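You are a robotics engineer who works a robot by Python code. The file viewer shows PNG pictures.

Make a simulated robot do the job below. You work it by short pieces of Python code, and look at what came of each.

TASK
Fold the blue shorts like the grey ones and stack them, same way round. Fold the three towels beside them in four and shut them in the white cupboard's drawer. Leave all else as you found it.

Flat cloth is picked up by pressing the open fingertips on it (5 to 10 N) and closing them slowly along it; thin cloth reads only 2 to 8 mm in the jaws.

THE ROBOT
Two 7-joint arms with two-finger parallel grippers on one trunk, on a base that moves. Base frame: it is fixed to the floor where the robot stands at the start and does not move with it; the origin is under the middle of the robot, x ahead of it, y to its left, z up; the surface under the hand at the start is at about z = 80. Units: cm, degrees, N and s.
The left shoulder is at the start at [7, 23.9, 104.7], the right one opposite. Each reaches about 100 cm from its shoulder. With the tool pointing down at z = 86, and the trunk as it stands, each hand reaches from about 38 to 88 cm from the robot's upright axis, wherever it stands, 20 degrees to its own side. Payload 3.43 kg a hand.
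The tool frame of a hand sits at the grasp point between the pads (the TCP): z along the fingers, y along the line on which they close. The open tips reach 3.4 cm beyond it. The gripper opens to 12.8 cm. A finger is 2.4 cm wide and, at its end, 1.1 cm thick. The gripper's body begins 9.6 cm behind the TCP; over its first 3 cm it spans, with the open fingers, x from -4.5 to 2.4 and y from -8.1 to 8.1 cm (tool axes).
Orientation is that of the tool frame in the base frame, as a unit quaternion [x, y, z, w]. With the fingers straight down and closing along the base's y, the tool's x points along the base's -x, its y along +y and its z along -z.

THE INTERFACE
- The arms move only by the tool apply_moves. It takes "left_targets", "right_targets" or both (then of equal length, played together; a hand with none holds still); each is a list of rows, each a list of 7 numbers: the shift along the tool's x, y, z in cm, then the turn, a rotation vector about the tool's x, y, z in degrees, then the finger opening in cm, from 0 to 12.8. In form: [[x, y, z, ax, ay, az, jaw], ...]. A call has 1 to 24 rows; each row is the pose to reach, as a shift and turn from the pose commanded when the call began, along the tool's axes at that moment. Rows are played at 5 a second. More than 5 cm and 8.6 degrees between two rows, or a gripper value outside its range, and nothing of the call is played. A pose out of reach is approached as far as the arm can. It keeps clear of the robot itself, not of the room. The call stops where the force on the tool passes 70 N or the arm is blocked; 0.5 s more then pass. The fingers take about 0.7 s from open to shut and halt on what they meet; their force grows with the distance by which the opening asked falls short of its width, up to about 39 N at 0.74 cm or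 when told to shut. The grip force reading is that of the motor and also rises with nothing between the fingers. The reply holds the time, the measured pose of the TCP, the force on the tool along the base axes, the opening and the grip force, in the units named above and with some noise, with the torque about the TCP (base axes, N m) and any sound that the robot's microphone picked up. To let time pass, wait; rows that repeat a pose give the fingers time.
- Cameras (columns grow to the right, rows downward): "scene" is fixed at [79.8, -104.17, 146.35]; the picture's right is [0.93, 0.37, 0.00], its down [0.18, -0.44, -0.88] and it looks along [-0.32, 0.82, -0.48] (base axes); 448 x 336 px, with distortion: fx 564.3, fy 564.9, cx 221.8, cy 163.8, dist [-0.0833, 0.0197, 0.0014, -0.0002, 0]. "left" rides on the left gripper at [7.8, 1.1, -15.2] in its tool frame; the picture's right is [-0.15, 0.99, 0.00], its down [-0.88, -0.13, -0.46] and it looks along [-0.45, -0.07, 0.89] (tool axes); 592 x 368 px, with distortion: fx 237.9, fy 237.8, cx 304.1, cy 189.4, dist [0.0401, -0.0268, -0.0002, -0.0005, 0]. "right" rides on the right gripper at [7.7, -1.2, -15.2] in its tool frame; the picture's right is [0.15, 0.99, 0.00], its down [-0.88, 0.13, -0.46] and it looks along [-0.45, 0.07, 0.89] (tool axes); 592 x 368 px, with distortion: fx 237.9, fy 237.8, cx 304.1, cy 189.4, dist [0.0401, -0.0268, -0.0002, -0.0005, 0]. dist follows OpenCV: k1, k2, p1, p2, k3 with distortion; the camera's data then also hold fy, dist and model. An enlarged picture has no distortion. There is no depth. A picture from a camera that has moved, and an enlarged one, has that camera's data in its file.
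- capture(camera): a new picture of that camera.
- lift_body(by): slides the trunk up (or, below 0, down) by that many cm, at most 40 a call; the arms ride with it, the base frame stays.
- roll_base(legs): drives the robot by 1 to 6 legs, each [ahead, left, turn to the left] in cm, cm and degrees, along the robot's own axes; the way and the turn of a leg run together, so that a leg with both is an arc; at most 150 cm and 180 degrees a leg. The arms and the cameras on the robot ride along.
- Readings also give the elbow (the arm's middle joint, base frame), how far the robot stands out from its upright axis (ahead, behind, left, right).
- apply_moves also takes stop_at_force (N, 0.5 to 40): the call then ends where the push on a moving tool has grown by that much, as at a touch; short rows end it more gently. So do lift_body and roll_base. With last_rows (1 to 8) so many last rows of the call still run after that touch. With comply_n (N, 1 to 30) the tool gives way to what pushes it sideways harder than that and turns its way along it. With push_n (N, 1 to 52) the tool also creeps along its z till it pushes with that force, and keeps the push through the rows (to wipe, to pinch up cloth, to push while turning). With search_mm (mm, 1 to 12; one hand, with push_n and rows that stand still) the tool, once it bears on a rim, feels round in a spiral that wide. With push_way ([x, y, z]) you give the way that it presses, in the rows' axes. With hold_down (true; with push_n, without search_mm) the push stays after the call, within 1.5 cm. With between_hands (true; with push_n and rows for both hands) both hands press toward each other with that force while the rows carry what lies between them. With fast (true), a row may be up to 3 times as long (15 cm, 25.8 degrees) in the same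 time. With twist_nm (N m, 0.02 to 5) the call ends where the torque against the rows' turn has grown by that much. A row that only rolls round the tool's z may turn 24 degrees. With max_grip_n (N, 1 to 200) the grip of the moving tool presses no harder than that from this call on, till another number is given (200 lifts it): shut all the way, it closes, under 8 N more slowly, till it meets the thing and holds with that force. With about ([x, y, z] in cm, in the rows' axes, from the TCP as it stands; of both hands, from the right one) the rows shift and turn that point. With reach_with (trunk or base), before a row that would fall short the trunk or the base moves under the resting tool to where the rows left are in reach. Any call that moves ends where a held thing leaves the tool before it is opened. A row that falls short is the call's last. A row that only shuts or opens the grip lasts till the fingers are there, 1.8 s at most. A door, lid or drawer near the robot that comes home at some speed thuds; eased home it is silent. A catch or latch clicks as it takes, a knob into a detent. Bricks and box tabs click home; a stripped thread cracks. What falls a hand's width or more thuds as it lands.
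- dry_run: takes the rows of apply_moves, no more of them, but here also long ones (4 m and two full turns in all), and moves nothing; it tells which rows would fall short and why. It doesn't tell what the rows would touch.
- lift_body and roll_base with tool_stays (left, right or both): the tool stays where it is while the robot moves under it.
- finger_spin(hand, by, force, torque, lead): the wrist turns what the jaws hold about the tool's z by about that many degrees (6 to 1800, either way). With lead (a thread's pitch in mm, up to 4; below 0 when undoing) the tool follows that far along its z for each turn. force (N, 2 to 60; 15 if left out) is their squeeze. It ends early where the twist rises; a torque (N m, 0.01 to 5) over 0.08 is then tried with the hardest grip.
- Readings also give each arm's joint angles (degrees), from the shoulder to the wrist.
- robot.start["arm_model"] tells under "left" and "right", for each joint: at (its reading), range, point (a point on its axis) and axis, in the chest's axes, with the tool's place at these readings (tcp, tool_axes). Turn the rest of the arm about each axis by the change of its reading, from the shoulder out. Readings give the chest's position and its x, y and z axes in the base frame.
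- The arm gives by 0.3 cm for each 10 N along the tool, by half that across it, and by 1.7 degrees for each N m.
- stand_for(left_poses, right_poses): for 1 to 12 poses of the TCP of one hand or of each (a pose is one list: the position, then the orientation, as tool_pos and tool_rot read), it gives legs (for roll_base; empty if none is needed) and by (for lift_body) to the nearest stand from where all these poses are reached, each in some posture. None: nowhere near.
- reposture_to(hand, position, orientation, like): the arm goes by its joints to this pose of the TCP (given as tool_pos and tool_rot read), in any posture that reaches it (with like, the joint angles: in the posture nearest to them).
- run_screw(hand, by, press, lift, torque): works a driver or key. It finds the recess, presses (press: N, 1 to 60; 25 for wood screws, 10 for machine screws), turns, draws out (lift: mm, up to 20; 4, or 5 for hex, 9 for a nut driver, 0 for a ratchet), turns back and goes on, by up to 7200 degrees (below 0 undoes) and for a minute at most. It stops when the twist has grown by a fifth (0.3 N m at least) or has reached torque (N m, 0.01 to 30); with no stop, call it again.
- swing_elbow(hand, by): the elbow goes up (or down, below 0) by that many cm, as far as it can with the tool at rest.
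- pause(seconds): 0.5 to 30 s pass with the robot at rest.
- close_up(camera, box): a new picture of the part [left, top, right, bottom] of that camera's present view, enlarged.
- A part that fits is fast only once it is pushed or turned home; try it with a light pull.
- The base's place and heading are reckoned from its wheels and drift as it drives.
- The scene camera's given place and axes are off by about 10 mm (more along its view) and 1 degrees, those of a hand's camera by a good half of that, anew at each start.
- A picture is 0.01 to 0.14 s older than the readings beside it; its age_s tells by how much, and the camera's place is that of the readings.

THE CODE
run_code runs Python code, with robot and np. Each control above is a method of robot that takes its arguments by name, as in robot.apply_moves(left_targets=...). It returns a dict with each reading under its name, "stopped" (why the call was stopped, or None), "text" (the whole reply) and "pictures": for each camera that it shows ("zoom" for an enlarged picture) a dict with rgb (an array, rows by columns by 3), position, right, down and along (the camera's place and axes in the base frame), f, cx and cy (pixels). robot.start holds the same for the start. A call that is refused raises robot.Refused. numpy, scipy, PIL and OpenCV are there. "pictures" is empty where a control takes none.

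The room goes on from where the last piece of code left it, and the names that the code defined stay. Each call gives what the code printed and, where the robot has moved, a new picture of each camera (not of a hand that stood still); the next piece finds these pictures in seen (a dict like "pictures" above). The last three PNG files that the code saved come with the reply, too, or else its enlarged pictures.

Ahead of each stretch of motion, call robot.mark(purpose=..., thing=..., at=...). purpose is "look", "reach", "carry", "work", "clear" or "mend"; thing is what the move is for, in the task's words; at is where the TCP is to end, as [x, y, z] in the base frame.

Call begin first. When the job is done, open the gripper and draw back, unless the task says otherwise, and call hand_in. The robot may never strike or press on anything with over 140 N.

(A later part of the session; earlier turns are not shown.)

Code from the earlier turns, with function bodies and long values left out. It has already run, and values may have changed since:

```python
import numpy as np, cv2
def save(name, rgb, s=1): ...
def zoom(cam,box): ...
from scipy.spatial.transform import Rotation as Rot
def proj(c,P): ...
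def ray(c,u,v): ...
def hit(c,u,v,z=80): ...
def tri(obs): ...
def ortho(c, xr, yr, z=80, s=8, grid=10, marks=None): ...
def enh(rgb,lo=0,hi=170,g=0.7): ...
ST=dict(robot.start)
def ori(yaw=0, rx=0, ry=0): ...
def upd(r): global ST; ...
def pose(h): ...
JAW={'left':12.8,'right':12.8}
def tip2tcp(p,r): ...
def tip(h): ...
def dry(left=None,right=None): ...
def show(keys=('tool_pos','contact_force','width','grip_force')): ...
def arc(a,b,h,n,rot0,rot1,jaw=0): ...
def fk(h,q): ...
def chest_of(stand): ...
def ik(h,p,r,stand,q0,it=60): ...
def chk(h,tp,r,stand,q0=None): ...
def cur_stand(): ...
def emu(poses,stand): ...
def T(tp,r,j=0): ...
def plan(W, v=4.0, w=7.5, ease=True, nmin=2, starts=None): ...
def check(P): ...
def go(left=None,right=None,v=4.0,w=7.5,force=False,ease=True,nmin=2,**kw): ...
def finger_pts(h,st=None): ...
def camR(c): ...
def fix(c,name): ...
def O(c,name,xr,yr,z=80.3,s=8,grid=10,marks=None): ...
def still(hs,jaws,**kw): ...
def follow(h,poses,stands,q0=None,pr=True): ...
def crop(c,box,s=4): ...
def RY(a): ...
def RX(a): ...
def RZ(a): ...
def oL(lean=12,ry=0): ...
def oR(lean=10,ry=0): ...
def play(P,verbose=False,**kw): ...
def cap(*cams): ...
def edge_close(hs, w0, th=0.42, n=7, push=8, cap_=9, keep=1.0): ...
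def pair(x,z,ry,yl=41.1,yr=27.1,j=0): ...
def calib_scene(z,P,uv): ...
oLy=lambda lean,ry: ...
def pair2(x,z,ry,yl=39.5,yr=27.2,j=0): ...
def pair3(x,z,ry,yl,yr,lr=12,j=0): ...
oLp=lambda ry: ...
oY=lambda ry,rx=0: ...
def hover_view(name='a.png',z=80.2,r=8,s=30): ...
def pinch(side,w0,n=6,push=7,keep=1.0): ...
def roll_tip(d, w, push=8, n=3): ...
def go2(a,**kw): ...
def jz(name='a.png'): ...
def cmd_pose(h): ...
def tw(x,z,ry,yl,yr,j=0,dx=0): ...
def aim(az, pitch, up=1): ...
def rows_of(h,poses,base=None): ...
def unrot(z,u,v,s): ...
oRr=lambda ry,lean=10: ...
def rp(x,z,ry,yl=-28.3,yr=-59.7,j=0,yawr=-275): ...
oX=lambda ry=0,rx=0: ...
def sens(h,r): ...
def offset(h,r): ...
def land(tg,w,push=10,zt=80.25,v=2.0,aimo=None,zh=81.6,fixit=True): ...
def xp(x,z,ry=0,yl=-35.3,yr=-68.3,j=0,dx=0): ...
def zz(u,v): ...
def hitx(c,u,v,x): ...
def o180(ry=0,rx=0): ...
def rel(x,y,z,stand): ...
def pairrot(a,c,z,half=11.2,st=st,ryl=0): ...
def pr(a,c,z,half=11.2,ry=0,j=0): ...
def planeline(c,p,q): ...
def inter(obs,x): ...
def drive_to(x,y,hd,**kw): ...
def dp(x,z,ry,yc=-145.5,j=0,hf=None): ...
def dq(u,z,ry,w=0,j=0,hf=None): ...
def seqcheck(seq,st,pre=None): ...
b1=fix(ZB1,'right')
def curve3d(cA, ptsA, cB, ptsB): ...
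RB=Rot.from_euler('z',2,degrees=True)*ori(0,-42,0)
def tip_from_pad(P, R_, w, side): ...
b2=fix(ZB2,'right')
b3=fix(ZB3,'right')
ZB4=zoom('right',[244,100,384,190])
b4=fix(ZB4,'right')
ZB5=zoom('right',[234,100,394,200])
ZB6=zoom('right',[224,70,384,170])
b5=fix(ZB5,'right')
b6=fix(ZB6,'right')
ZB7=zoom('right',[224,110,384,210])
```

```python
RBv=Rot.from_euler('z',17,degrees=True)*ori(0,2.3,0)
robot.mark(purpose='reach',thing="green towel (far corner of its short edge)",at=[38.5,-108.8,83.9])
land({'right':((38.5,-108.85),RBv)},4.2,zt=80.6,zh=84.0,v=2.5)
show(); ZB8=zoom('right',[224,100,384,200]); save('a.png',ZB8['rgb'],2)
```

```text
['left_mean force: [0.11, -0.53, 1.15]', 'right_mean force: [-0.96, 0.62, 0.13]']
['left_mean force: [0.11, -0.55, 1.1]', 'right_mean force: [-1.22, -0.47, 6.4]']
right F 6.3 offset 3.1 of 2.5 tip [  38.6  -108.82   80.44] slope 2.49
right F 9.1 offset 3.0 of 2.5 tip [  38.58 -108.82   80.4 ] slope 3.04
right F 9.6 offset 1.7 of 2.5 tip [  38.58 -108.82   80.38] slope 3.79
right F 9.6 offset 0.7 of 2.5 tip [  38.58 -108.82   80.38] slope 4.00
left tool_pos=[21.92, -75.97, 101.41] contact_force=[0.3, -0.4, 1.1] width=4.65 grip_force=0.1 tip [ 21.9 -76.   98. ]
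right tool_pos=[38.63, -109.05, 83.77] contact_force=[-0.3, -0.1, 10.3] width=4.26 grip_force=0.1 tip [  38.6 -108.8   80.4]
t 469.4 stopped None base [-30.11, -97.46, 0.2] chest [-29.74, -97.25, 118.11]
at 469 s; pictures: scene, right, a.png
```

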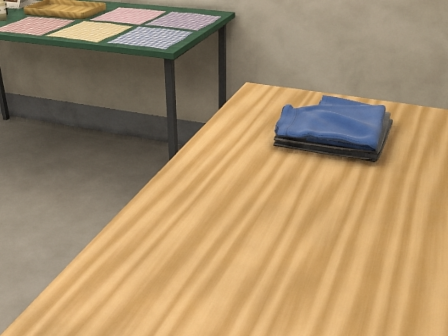

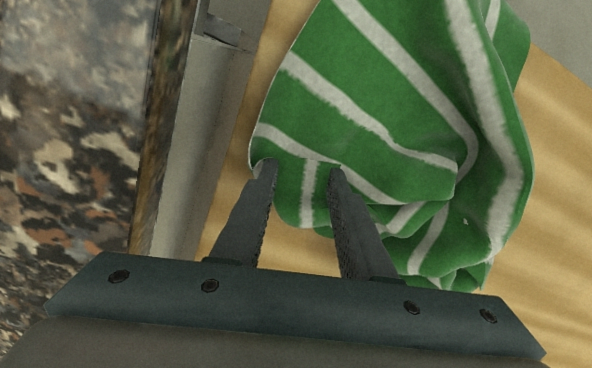

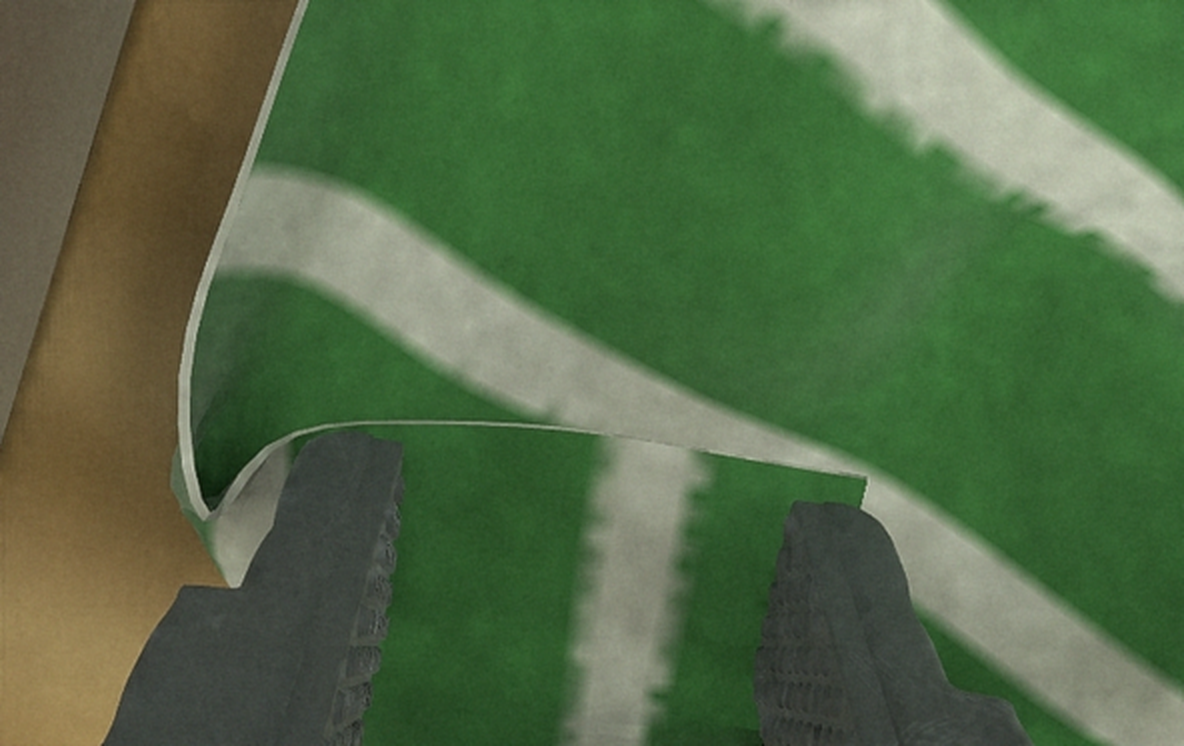

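```python
def close_part(h,w0,w1,shift,droll,n=4,push=9):
    # shift: tool-y shift of the fingertip centre, droll: roll about tool x (deg), both reached at the end
    rows=[]
    for i in range(1,n+1):
        f=i/n; r=Rot.from_rotvec([np.radians(droll*f),0,0]); p=np.array([0,shift*f,3.4])-3.4*r.apply([0,0,1])
        rows.append([*map(float,p),*map(float,np.degrees(r.as_rotvec())),float(w0+(w1-w0)*f)])
    rows.append(rows[-1])
    r=upd(robot.apply_moves(**{h+'_targets':rows},push_n=push)); JAW[h]=w1
    if r['stopped']: print('STOPPED',r['stopped'])
    return r
robot.mark(purpose='work',thing="green towel (pinch its corner)",at=[38.5,-107.6,83.8])
# tool x points to -x here, so a negative roll about it lowers the -y finger
r=close_part('right',4.2,2.4,0.9,-1.8); print(offset('right',r)); show()
ZB9=zoom('right',[244,110,364,190]); save('a.png',ZB9['rgb'],2)
```

```text
(np.float64(8.569999999999999), np.float64(1.0517178756146737))
left tool_pos=[21.94, -76.02, 101.41] contact_force=[0.1, -0.5, 1.1] width=4.65 grip_force=0.2 tip [ 21.9 -76.   98. ]
right tool_pos=[38.44, -108.42, 83.74] contact_force=[0.0, -2.6, 8.7] width=2.29 grip_force=0.9 tip [  38.4 -108.1   80.4]
t 470.8 stopped None base [-30.11, -97.47, 0.2] chest [-29.73, -97.29, 118.11]
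at 471 s; pictures: scene, right, a.png
```

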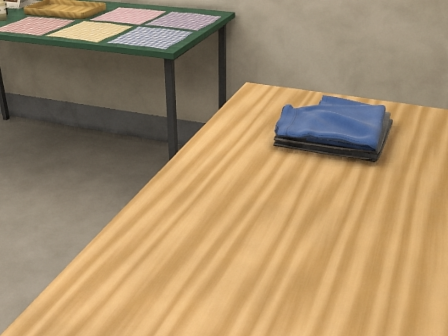

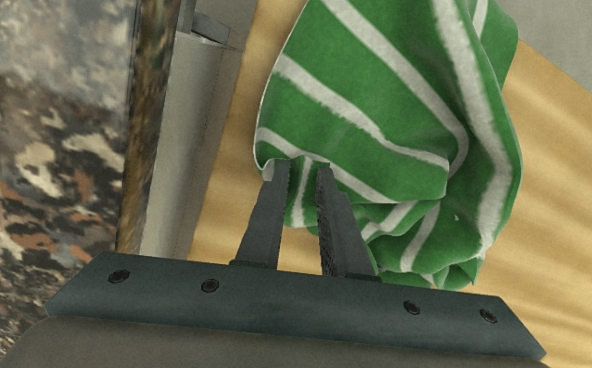

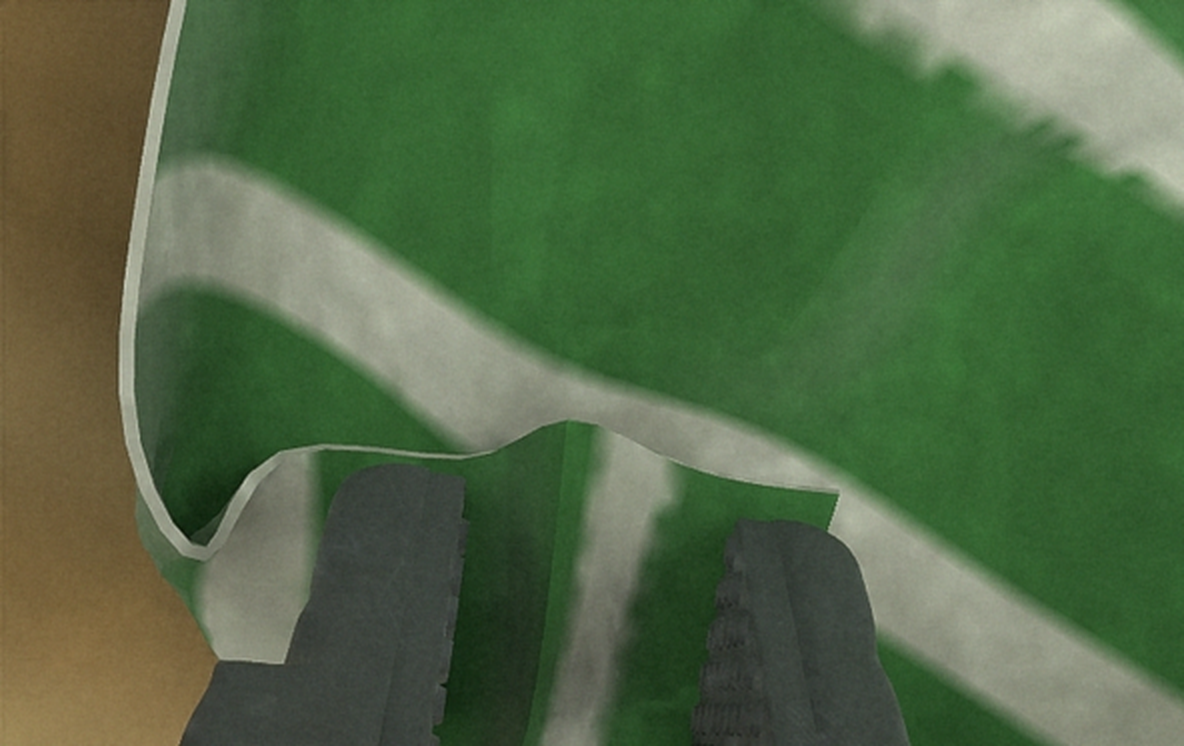

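```python
r=close_part('right',2.3,0,0.3,1.0,n=5,push=7); show()
save('a.png',zoom('right',[244,110,364,190])['rgb'],2)
```

```text
left tool_pos=[21.94, -76.0, 101.41] contact_force=[0.0, -0.6, 0.9] width=4.65 grip_force=0.1 tip [ 21.9 -76.   98. ]
right tool_pos=[38.34, -108.08, 83.75] contact_force=[-0.6, -2.2, 6.8] width=0.29 grip_force=8.8 tip [  38.3 -107.8   80.4]
t 472.1 stopped None base [-30.11, -97.46, 0.2] chest [-29.71, -97.27, 118.11]
at 472 s; pictures: scene, right, a.png
```

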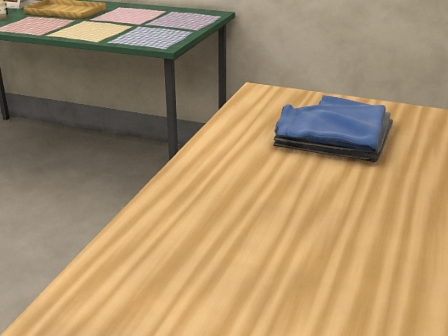

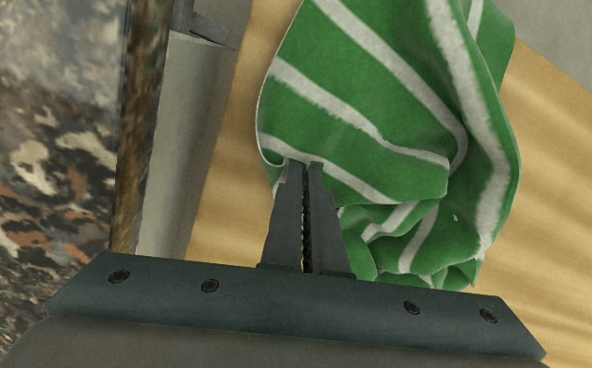

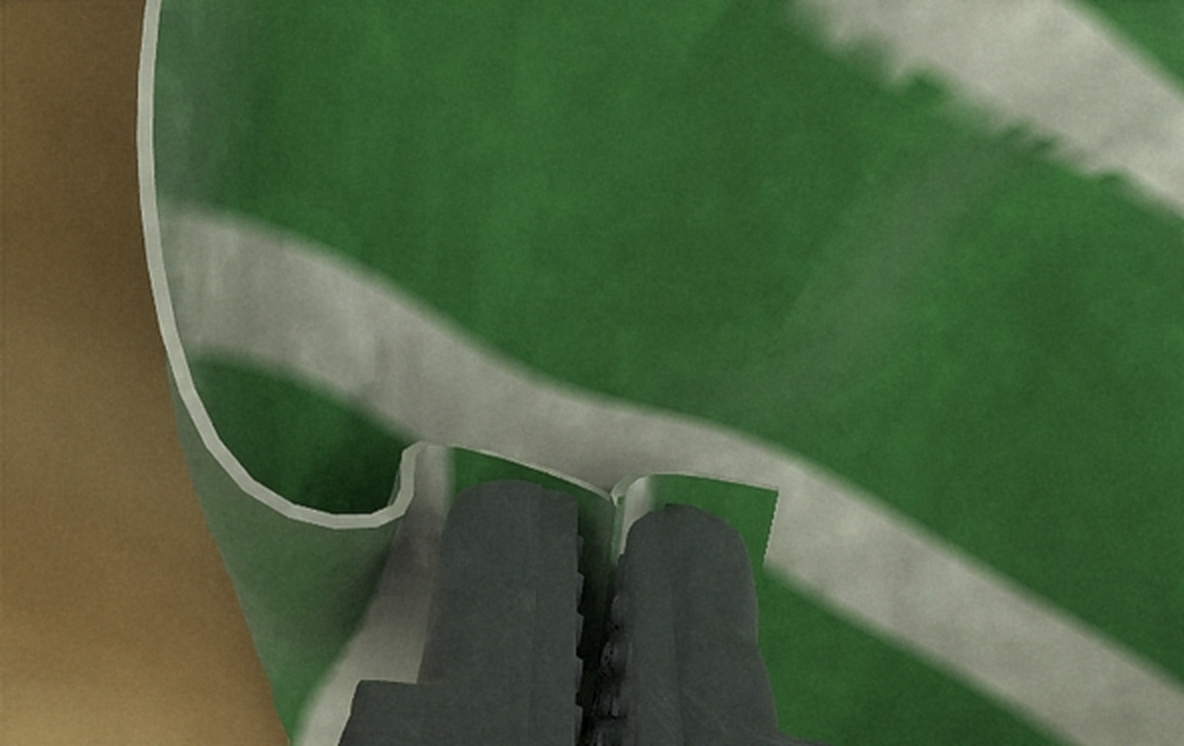

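```python
robot.mark(purpose='reach',thing="green towel (near corner of its short edge)",at=[23,-102.6,90])
tb=tip('right')
go(left=[([21,-85,96],ori(-55),4.5),([21.5,-96,92],ori(-10),4.5),([22.5,-102.0,87],ori(22),4.5)],
   right=[(tb+[0.3,0,2.5],ori(12),0),([41.5,-109,85.5],ori(-10),0),([43.5,-109.5,86.5],ori(-35),0)],v=3.5); show()
ZA2=zoom('left',[224,70,384,190]); save('a.png',ZA2['rgb'],2)
c=cap('left','right'); S35=c; save('b.png',np.vstack([c['left']['rgb'],c['right']['rgb']]),1.7)
```

```text
left tool_pos=[22.48, -102.03, 90.3] contact_force=[0.1, -0.3, 1.0] width=4.65 grip_force=0.1 tip [  22.5 -102.    86.9]
right tool_pos=[43.38, -109.42, 89.86] contact_force=[-1.2, 0.4, -0.5] width=0.29 grip_force=8.5 tip [  43.4 -109.4   86.5]
t 476.0 stopped None base [-30.11, -97.46, 0.2] chest [-29.59, -97.38, 118.1]
at 476 s; pictures: scene, right, left, a.png, b.png
```

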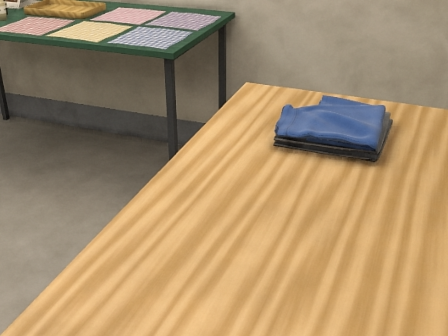

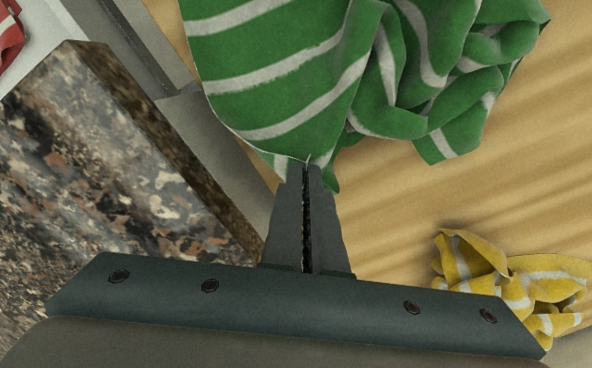

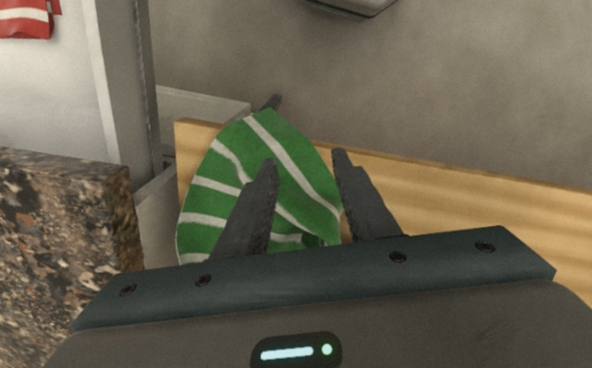

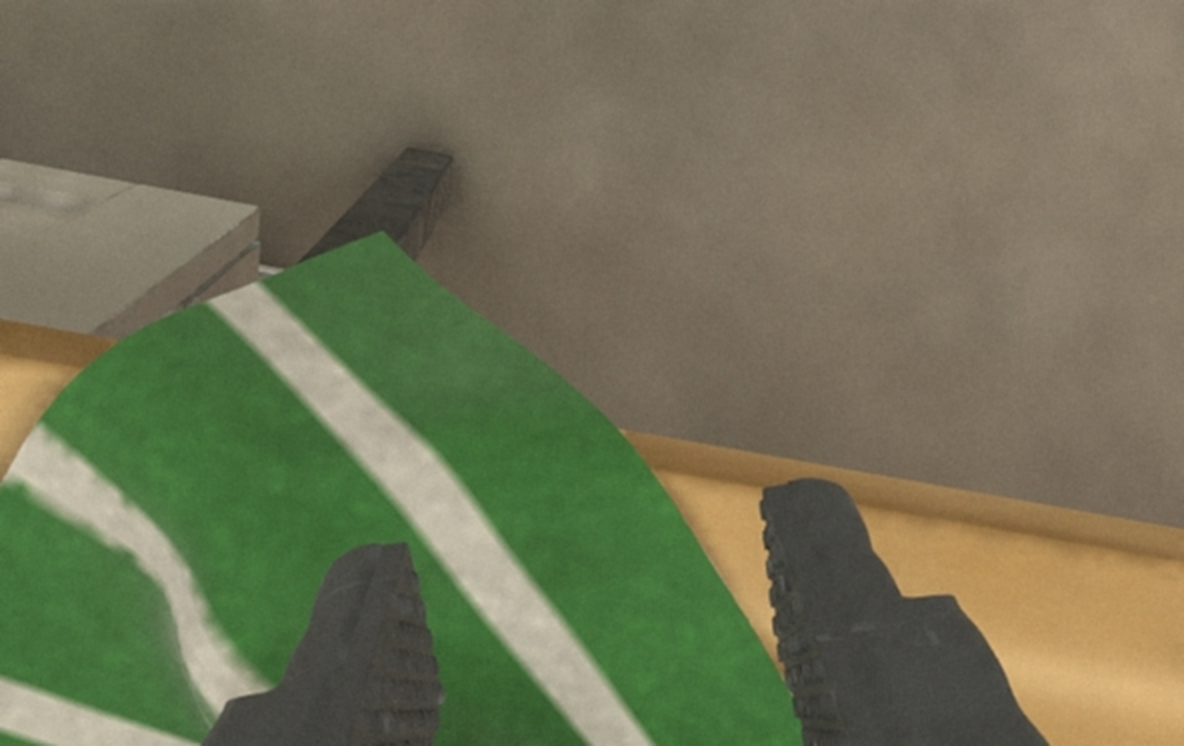

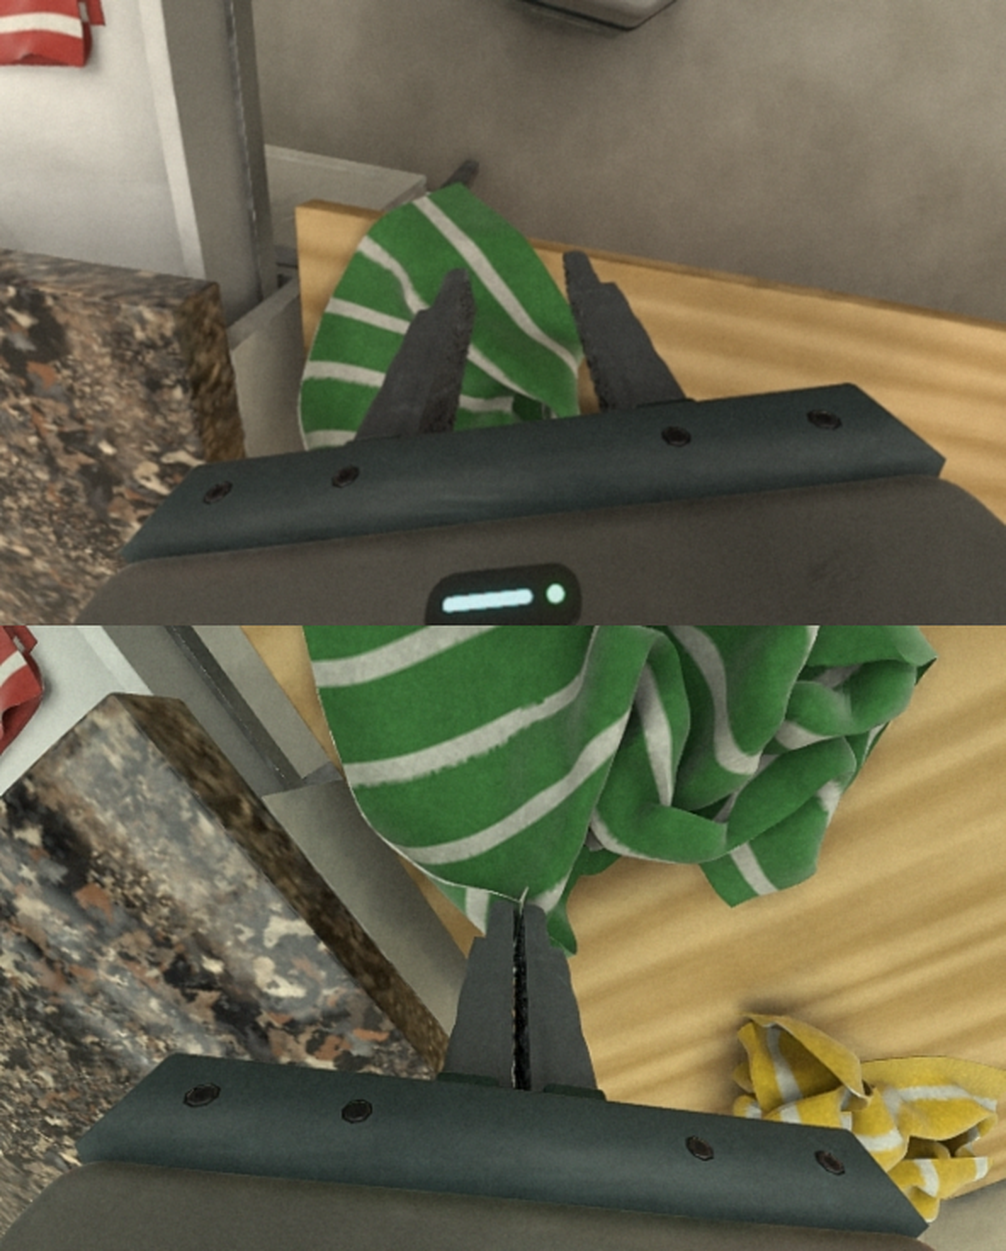

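```python
a2=fix(ZA2,'left')
for zz_ in(78,79,80,81): print(zz_,hit(a2,383/2,231/2,zz_).round(1))
print('table edge',hit(a2,700/2,480/2,80.05),hit(a2,1184/2,560/2,80.05),hit(a2,2/2,355/2,80.05),'lower',hit(a2,700/2,445/2,77.5))
save('a.png',O(S35['left'],'left',(14,36),(-118,-94),z=80.2,s=35,grid=2))
```

```text
78 [  20.1 -106.5   78. ]
79 [  19.9 -106.4   79. ]
80 [  19.7 -106.3   80. ]
81 [  19.6 -106.2   81. ]
table edge [  22.57041987 -100.12053056   80.05      ] [ 21.97914665 -91.18836014  80.05      ] [  23.20578488 -112.21896203   80.05      ] lower [ 22.6278896  -99.92875846  77.5       ]
at 476 s; pictures: a.png
```

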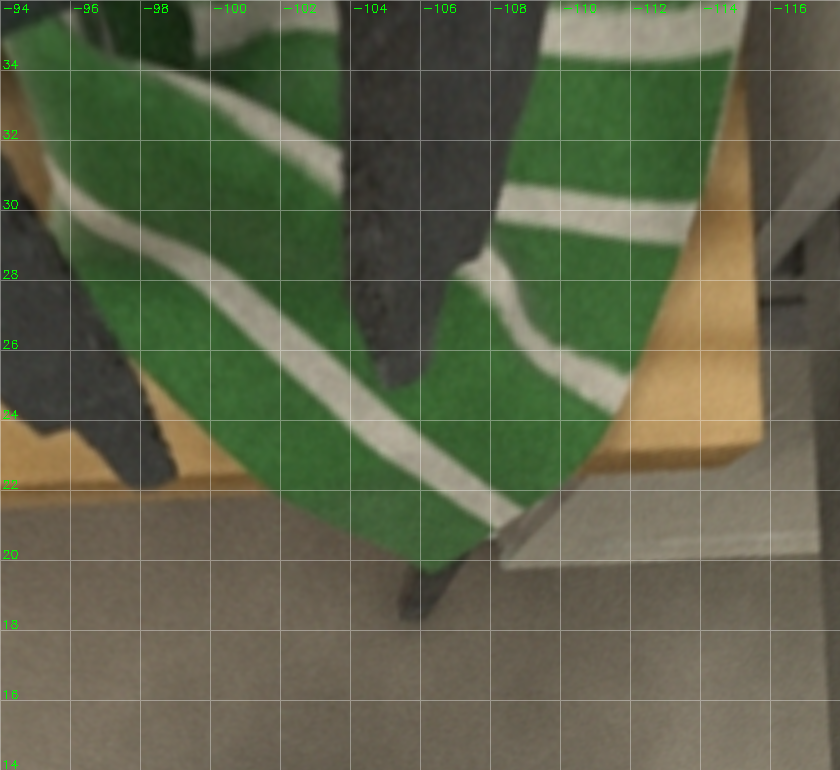

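```python
for p_ in(30,38,45):
    RA=Rot.from_euler('z',3,degrees=True)*oX(-(90-p_))
    W=[([17,-104,88],ori(-35,0,-15),4.5),([14.5,-106.2,83],RA,5),([17,-106.3,79.8],RA,5),([22,-106.2,79.5],RA,5),([21.5,-106.2,80.2],RA,0)]
    P=plan({'left':W}); print(p_,len(P['left']),check(P))
print(RA.apply([0,1,0]))
```

```text
30 21 True
38 21 True
45 20 True
[0.70613772 0.03700711 0.70710678]
at 476 s; pictures: scene
```

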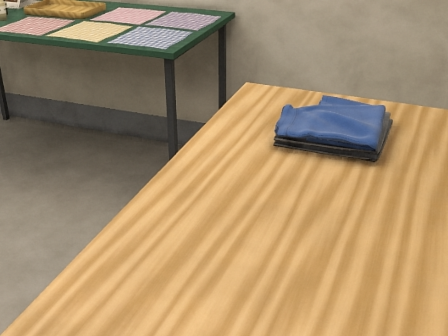

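```python
RA=Rot.from_euler('z',3,degrees=True)*oX(-60)
robot.mark(purpose='reach',thing="green towel (near corner of its short edge)",at=list(tip2tcp([21.9,-106.3,80.05],RA)))
go(left=[([18,-104,86.5],ori(-35,0,-20),4.8),([16,-106.4,81.0],RA,5)],v=3); show()
ZA3=zoom('left',[224,80,384,200]); save('a.png',ZA3['rgb'],2)
```

```text
left tool_pos=[13.02, -106.58, 82.63] contact_force=[-2.2, 1.5, 0.0] width=4.94 grip_force=0.0 tip [  16.  -106.4   80.9]
right tool_pos=[43.41, -109.53, 89.83] contact_force=[-1.3, 0.2, -0.4] width=0.29 grip_force=8.5 tip [  43.4 -109.5   86.4]
t 481.3 stopped None base [-30.11, -97.46, 0.2] chest [-29.65, -97.47, 118.16]
at 481 s; pictures: scene, left, a.png
```

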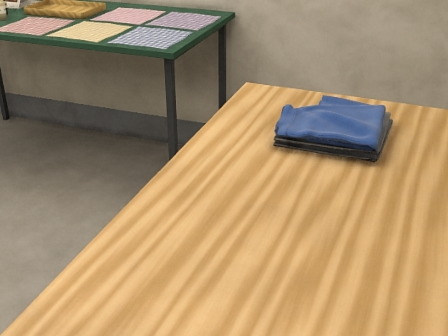

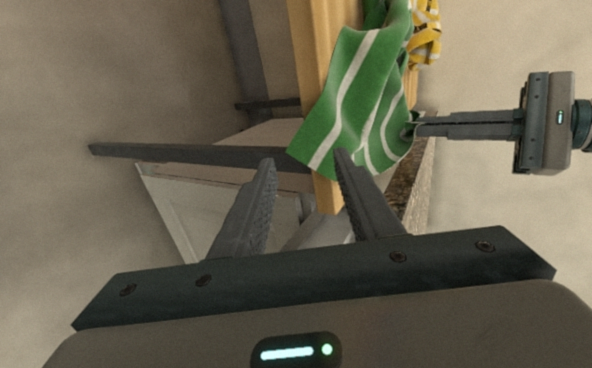

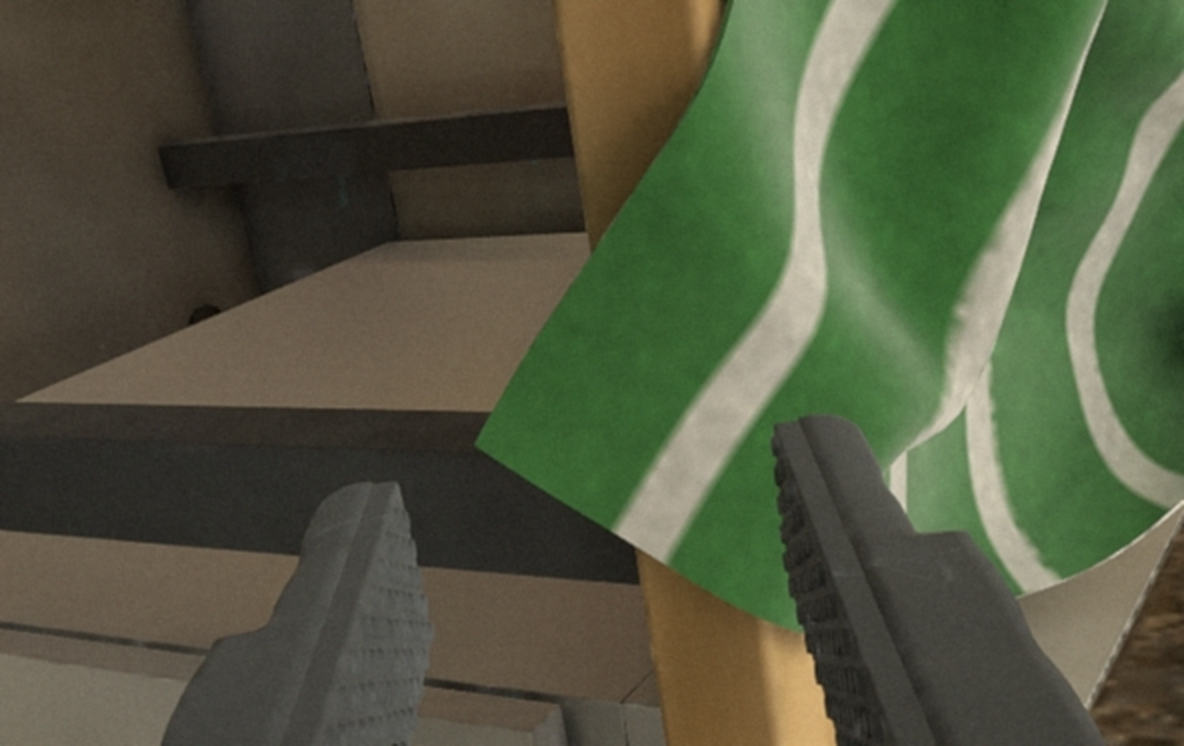

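```python
a3=fix(ZA3,'left')
print('corner',tri([(a2,383/2,231/2),(a3,476/2,443/2)]))
print('s1',tri([(a2,260/2,282/2),(a3,613/2,528/2)]),tri([(a2,208/2,302/2),(a3,667/2,563/2)]))
print(inter([(a2,(700,480),(1184,560)),(a3,(765,640),(780,740))],22.8))
print(hit(a3,765/2,640/2,80.05),hit(a3,690/2,10/2,80.05))
e=curve3d(a3,[(520,365),(570,287),(640,180)],a2,[(383,231),(450,290),(530,350),(600,408),(660,480),(720,570)])
```

```text
corner (array([  20.45446018, -106.65987653,   75.83010515]), [0.01, 0.01])
s1 (array([  21.50951953, -108.49168992,   77.75578624]), [0.02, 0.02]) (array([  21.87636879, -109.21962173,   78.57353013]), [0.0, 0.0])
[ 22.8  -99.67  79.17]
[  22.57421586 -110.88510629   80.05      ] [  21.81141938 -100.21307841   80.05      ]
(520, 365) [  21.  -105.4   76.7] [0.0, 0.0]
(570, 287) [  21.3 -104.2   77.6] [0.01, 0.01]
(640, 180) [  21.8 -102.6   78.9] [0.0, 0.0]
at 481 s; pictures: none, as the robot has not moved
```

```python
RA=Rot.from_euler('z',3,degrees=True)*oX(-76)
f_=RA.apply([0,0,1]); print(f_,RA.apply([0,1,0]))
def sc(C,w): return (tip_from_pad(np.array([C[0],-106.7,C[1]])+1.9*f_,RA,w,-1),RA,w)
arcp=lambda a:(22.6+4.8*np.cos(np.radians(a)),80.2+4.8*np.sin(np.radians(a)))
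W=[sc((16.0,75.0),7.4),sc((20.3,74.8),7.6),sc(arcp(-117),7.0),sc(arcp(-135),6.0),sc(arcp(-155),4.6),sc(arcp(-176),3.0)]
P=plan({'left':W},v=1.5); print(len(P['left']),check(P))
go(left=W[:2],v=2.2); ZA4=zoom('left',[224,90,384,210])
go(left=W[2:],v=1.0); show()
ZA5=zoom('left',[224,90,384,210]); save('a.png',ZA4['rgb'],1.5); save('b.png',ZA5['rgb'],1.5)
```

```text
[ 0.96896597  0.05078135 -0.2419219 ] [0.24159035 0.01266121 0.97029573]
DRY: left hand would fall short: row 2, 3, 4, 5, 6, 8, 9, 10, 11 (row 2: joint 2, 6 at its end (1 is at the shoulder); short by 0.9 cm and 3.0 degrees; another posture of the arm reaches the last pose; with reach_with the robot looks for a place from which the rows are in reach) of 11
11 False
DRY: left hand would fall short: row 2, 3, 4, 5 (row 2: joint 2, 6 at its end (1 is at the shoulder); short by 1.7 cm and 6.0 degrees; another posture of the arm reaches the last pose; with reach_with the robot looks for a place from which the rows are in reach) of 6
Traceback (most recent call last):
  File "code176", line 7, in <module>
    go(left=W[:2],v=2.2); ZA4=zoom('left',[224,90,384,210])
    ~~^^^^^^^^^^^^^^^^^^
  File "code10", line 52, in go
    if not check(P) and not force: raise RuntimeError('not in reach')
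                                   ^^^^^^^^^^^^^^^^^^^^^^^^^^^^^^^^^^
RuntimeError: not in reach
at 481 s; pictures: scene
```

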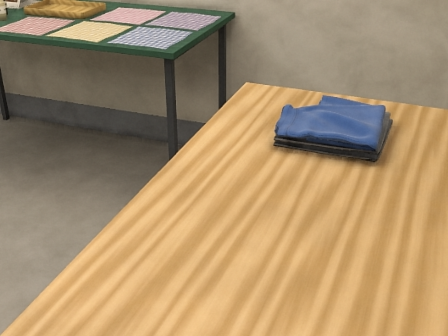

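```python
print(ST['left_joint angles'])
for az,ry in[(3,-60),(3,-66),(-10,-70),(-20,-70),(-15,-75)]:
    RA=Rot.from_euler('z',az,degrees=True)*oX(ry); f_=RA.apply([0,0,1])
    W=[sc((16.0,75.0),7.6),sc((20.3,74.8),8),sc(arcp(-117),7.4),sc(arcp(-135),6.0),sc(arcp(-155),4.6),sc(arcp(-176),3.0)]
    P=plan({'left':W},v=1.5); print(az,ry,len(P['left']),check(P))
```

```text
[86.8, -22.7, -132.2, 120.6, 39.9, -113.6, 67.4]
3 -60 12 True
3 -66 11 True
-10 -70 11 True
-20 -70 11 True
-15 -75 11 True
at 481 s; pictures: scene
```

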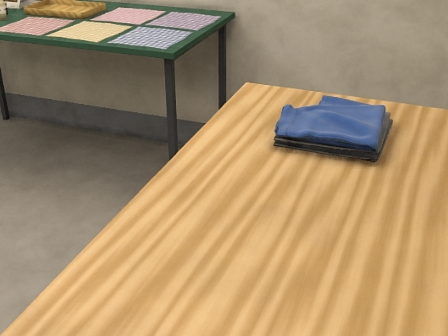

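```python
RA=Rot.from_euler('z',-10,degrees=True)*oX(-71); f_=RA.apply([0,0,1])
W=[sc((16.0,75.0),7.6),sc((20.3,74.9),8),sc(arcp(-117),7.4),sc(arcp(-135),6.0),sc(arcp(-155),4.6),sc(arcp(-176),3.0)]
go(left=W[:2],v=2.2); ZA4=zoom('left',[224,90,384,210])
go(left=W[2:],v=1.0); show()
ZA5=zoom('left',[224,90,384,210]); save('a.png',ZA4['rgb'],1.5); save('b.png',ZA5['rgb'],1.5)
```

```text
left tool_pos=[16.86, -106.49, 81.79] contact_force=[-2.2, 1.5, 0.0] width=2.94 grip_force=0.0 tip [  20.  -107.1   80.7]
right tool_pos=[43.42, -109.5, 89.83] contact_force=[-1.0, 0.0, -0.5] width=0.29 grip_force=8.2 tip [  43.4 -109.5   86.4]
t 485.2 stopped None base [-30.11, -97.46, 0.2] chest [-29.63, -97.44, 118.01]
at 485 s; pictures: scene, left, a.png, b.png
```

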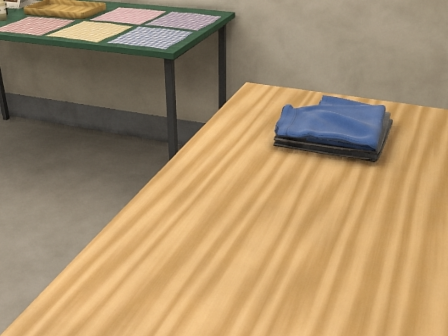

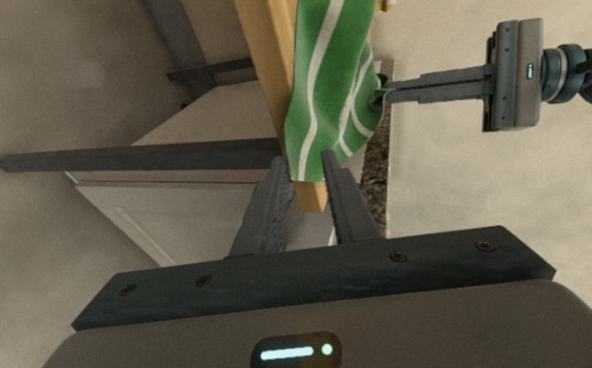

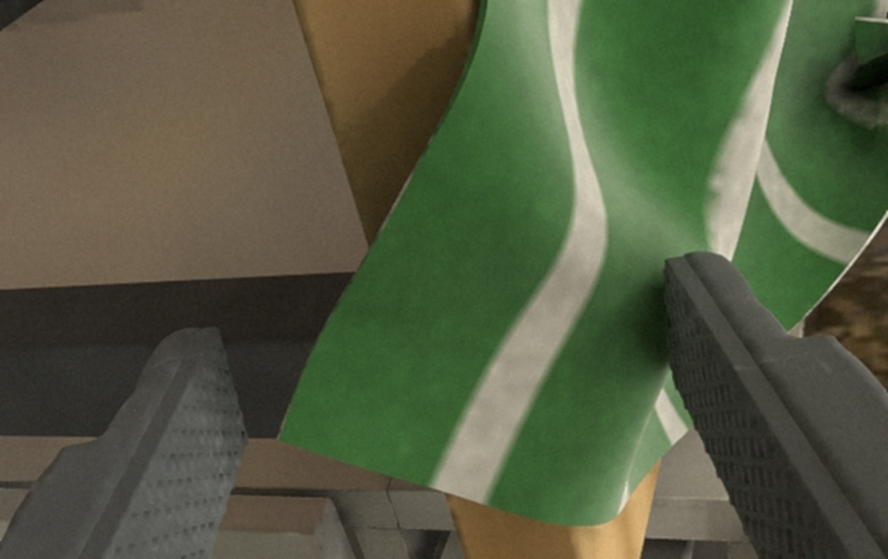

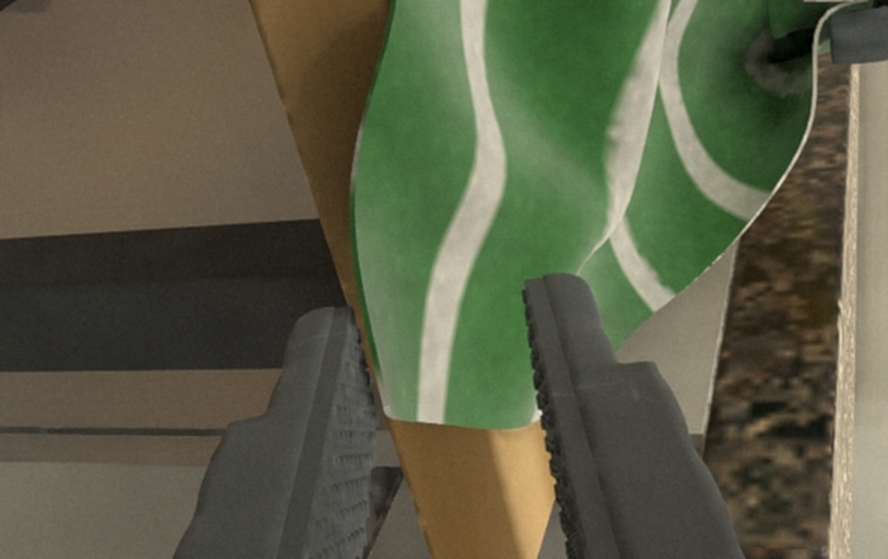

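```python
a5=fix(ZA5,'left'); tp=tip('left'); Rn=pose('left')[1]; n_=Rn.apply([0,1,0]); Pl=tp-ST['left_width']/2*n_
d=ray(a5,387/1.5,417/1.5); o=np.array(a5['position']); 
for off in(0.1,0.3):
    q=o+d*((Pl+off*n_-o)@n_)/(d@n_); print(Rn.inv().apply(q-Pl).round(2))
robot.mark(purpose='work',thing="green towel (grip its near corner)",at=list(tip2tcp(Pl,Rn)))
go(left=[(Pl+0.3*n_,Rn,0),(Pl+0.3*n_,Rn,0)],v=0.6); show(); save('a.png',zoom('left',[224,90,384,210])['rgb'],1.5)
```

```text
[-1.27  0.1   0.81]
[-0.55  0.3  -0.77]
left tool_pos=[16.52, -106.46, 80.68] contact_force=[-2.5, 1.9, 1.1] width=0.18 grip_force=38.5 tip [  19.7 -107.    79.6]
right tool_pos=[43.42, -109.53, 89.84] contact_force=[-0.8, 0.2, -0.3] width=0.29 grip_force=8.9 tip [  43.4 -109.5   86.4]
t 486.1 stopped None base [-30.11, -97.46, 0.2] chest [-29.64, -97.44, 118.01]
at 486 s; pictures: scene, left, a.png
```

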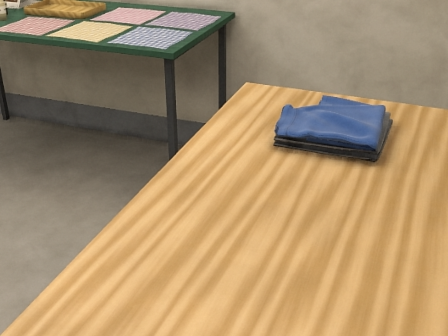

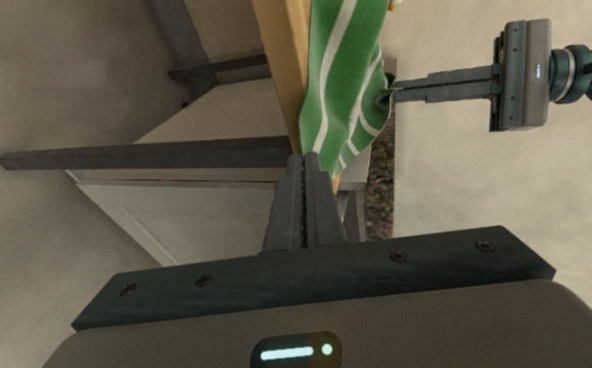

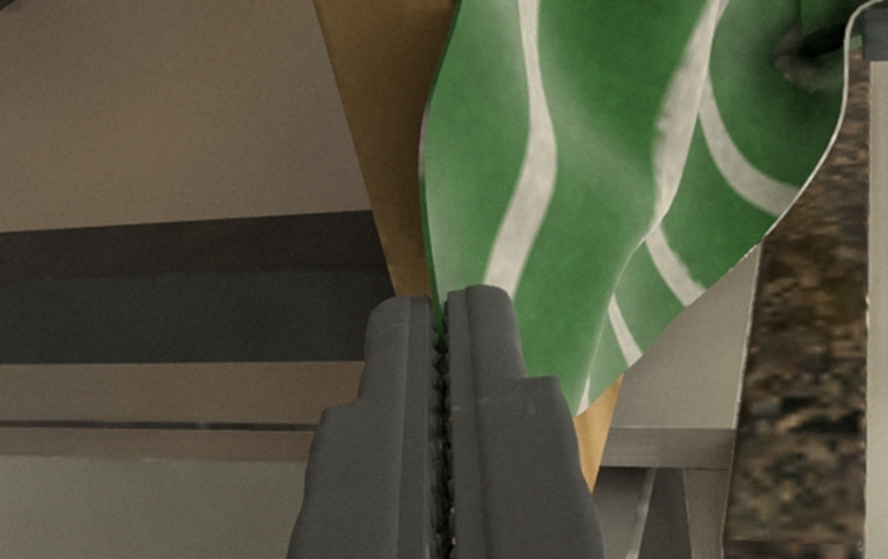

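```python
robot.mark(purpose='work',thing="green towel (lift and spread it)",at=[22,-86,128])
seq=[(([20,-105,89],ori(-95,-12,-45),0),([41.5,-110,93],ori(-45,8),0)),
     (([21,-95,106],ori(-90,-33,-18),0),([35,-113,108],ori(-70,30),0)),
     (([23,-85,126],ori(-90,-45,0),0),([23,-111.5,126],ori(-90,52,0),0))]
go2(seq,v=3.5); show()
c=cap('left','right'); S36=c; save('b.png',np.vstack([c['left']['rgb'],c['right']['rgb']]),1.7)
```

```text
left tool_pos=[22.88, -82.63, 128.5] contact_force=[-0.5, -1.8, 1.0] width=0.18 grip_force=38.8 tip [ 22.9 -85.  126.1]
right tool_pos=[23.05, -113.73, 128.2] contact_force=[0.0, 0.0, -0.9] width=0.29 grip_force=8.3 tip [  23.1 -111.1  126.1]
t 490.3 stopped None base [-30.11, -97.46, 0.2] chest [-29.73, -97.34, 118.14]
at 491 s; pictures: scene, right, left, b.png
```

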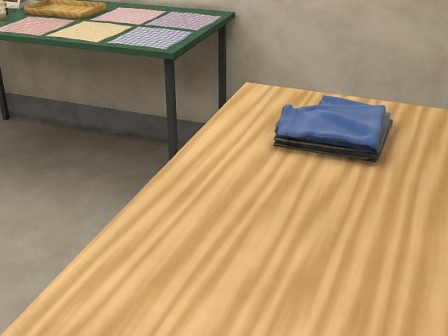

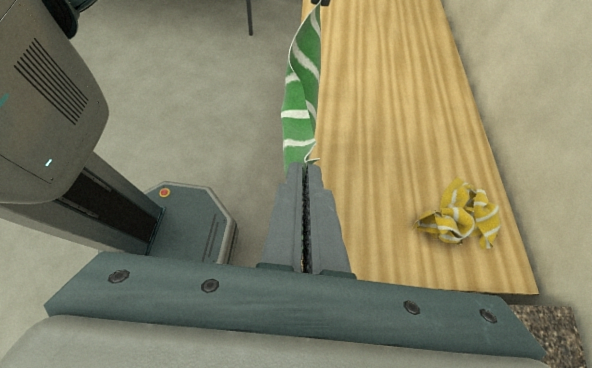

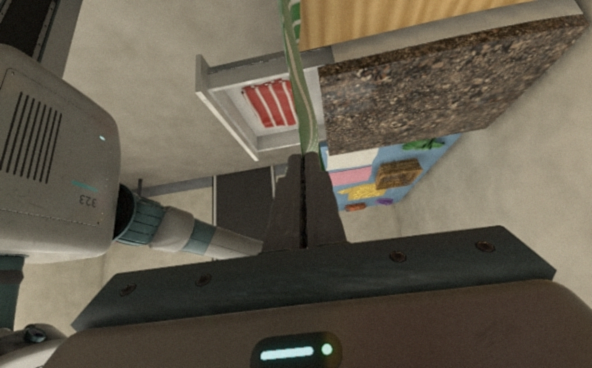

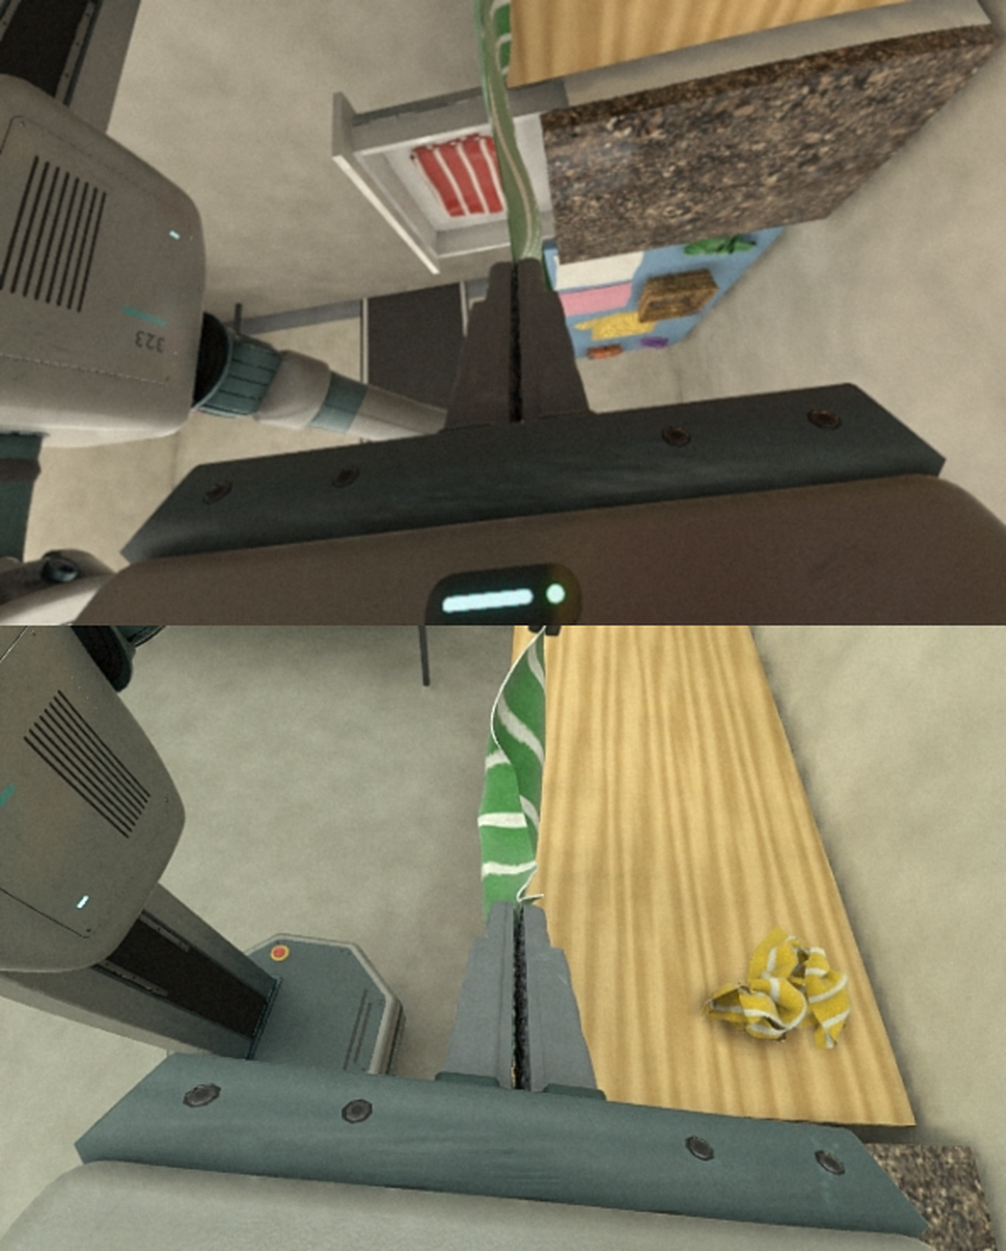

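```python
ZY1=zoom('right',[400,165,520,265]); save('c.png',ZY1['rgb'],2)
robot.mark(purpose='carry',thing="green towel to the free part of the table",at=[12,-14,128])
r=upd(robot.roll_base(legs=[[-10,12,0],[0,58,0]])); show()
c=cap(); S37=c; save('a.png',c['scene']['rgb'],2); save('b.png',np.vstack([c['left']['rgb'],c['right']['rgb']]),1.5)
```

```text
left tool_pos=[12.43, -12.79, 128.49] contact_force=[-0.8, -2.4, 1.4] width=0.18 grip_force=38.5 tip [ 12.4 -15.2 126.1]
right tool_pos=[12.74, -43.89, 128.2] contact_force=[-0.2, 0.2, -0.7] width=0.29 grip_force=7.7 tip [ 12.7 -41.2 126.1]
t 496.6 stopped None base [-40.52, -27.55, 0.3] chest [-40.12, -27.75, 118.14]
at 497 s; pictures: scene, right, left, c.png, a.png, b.png
```

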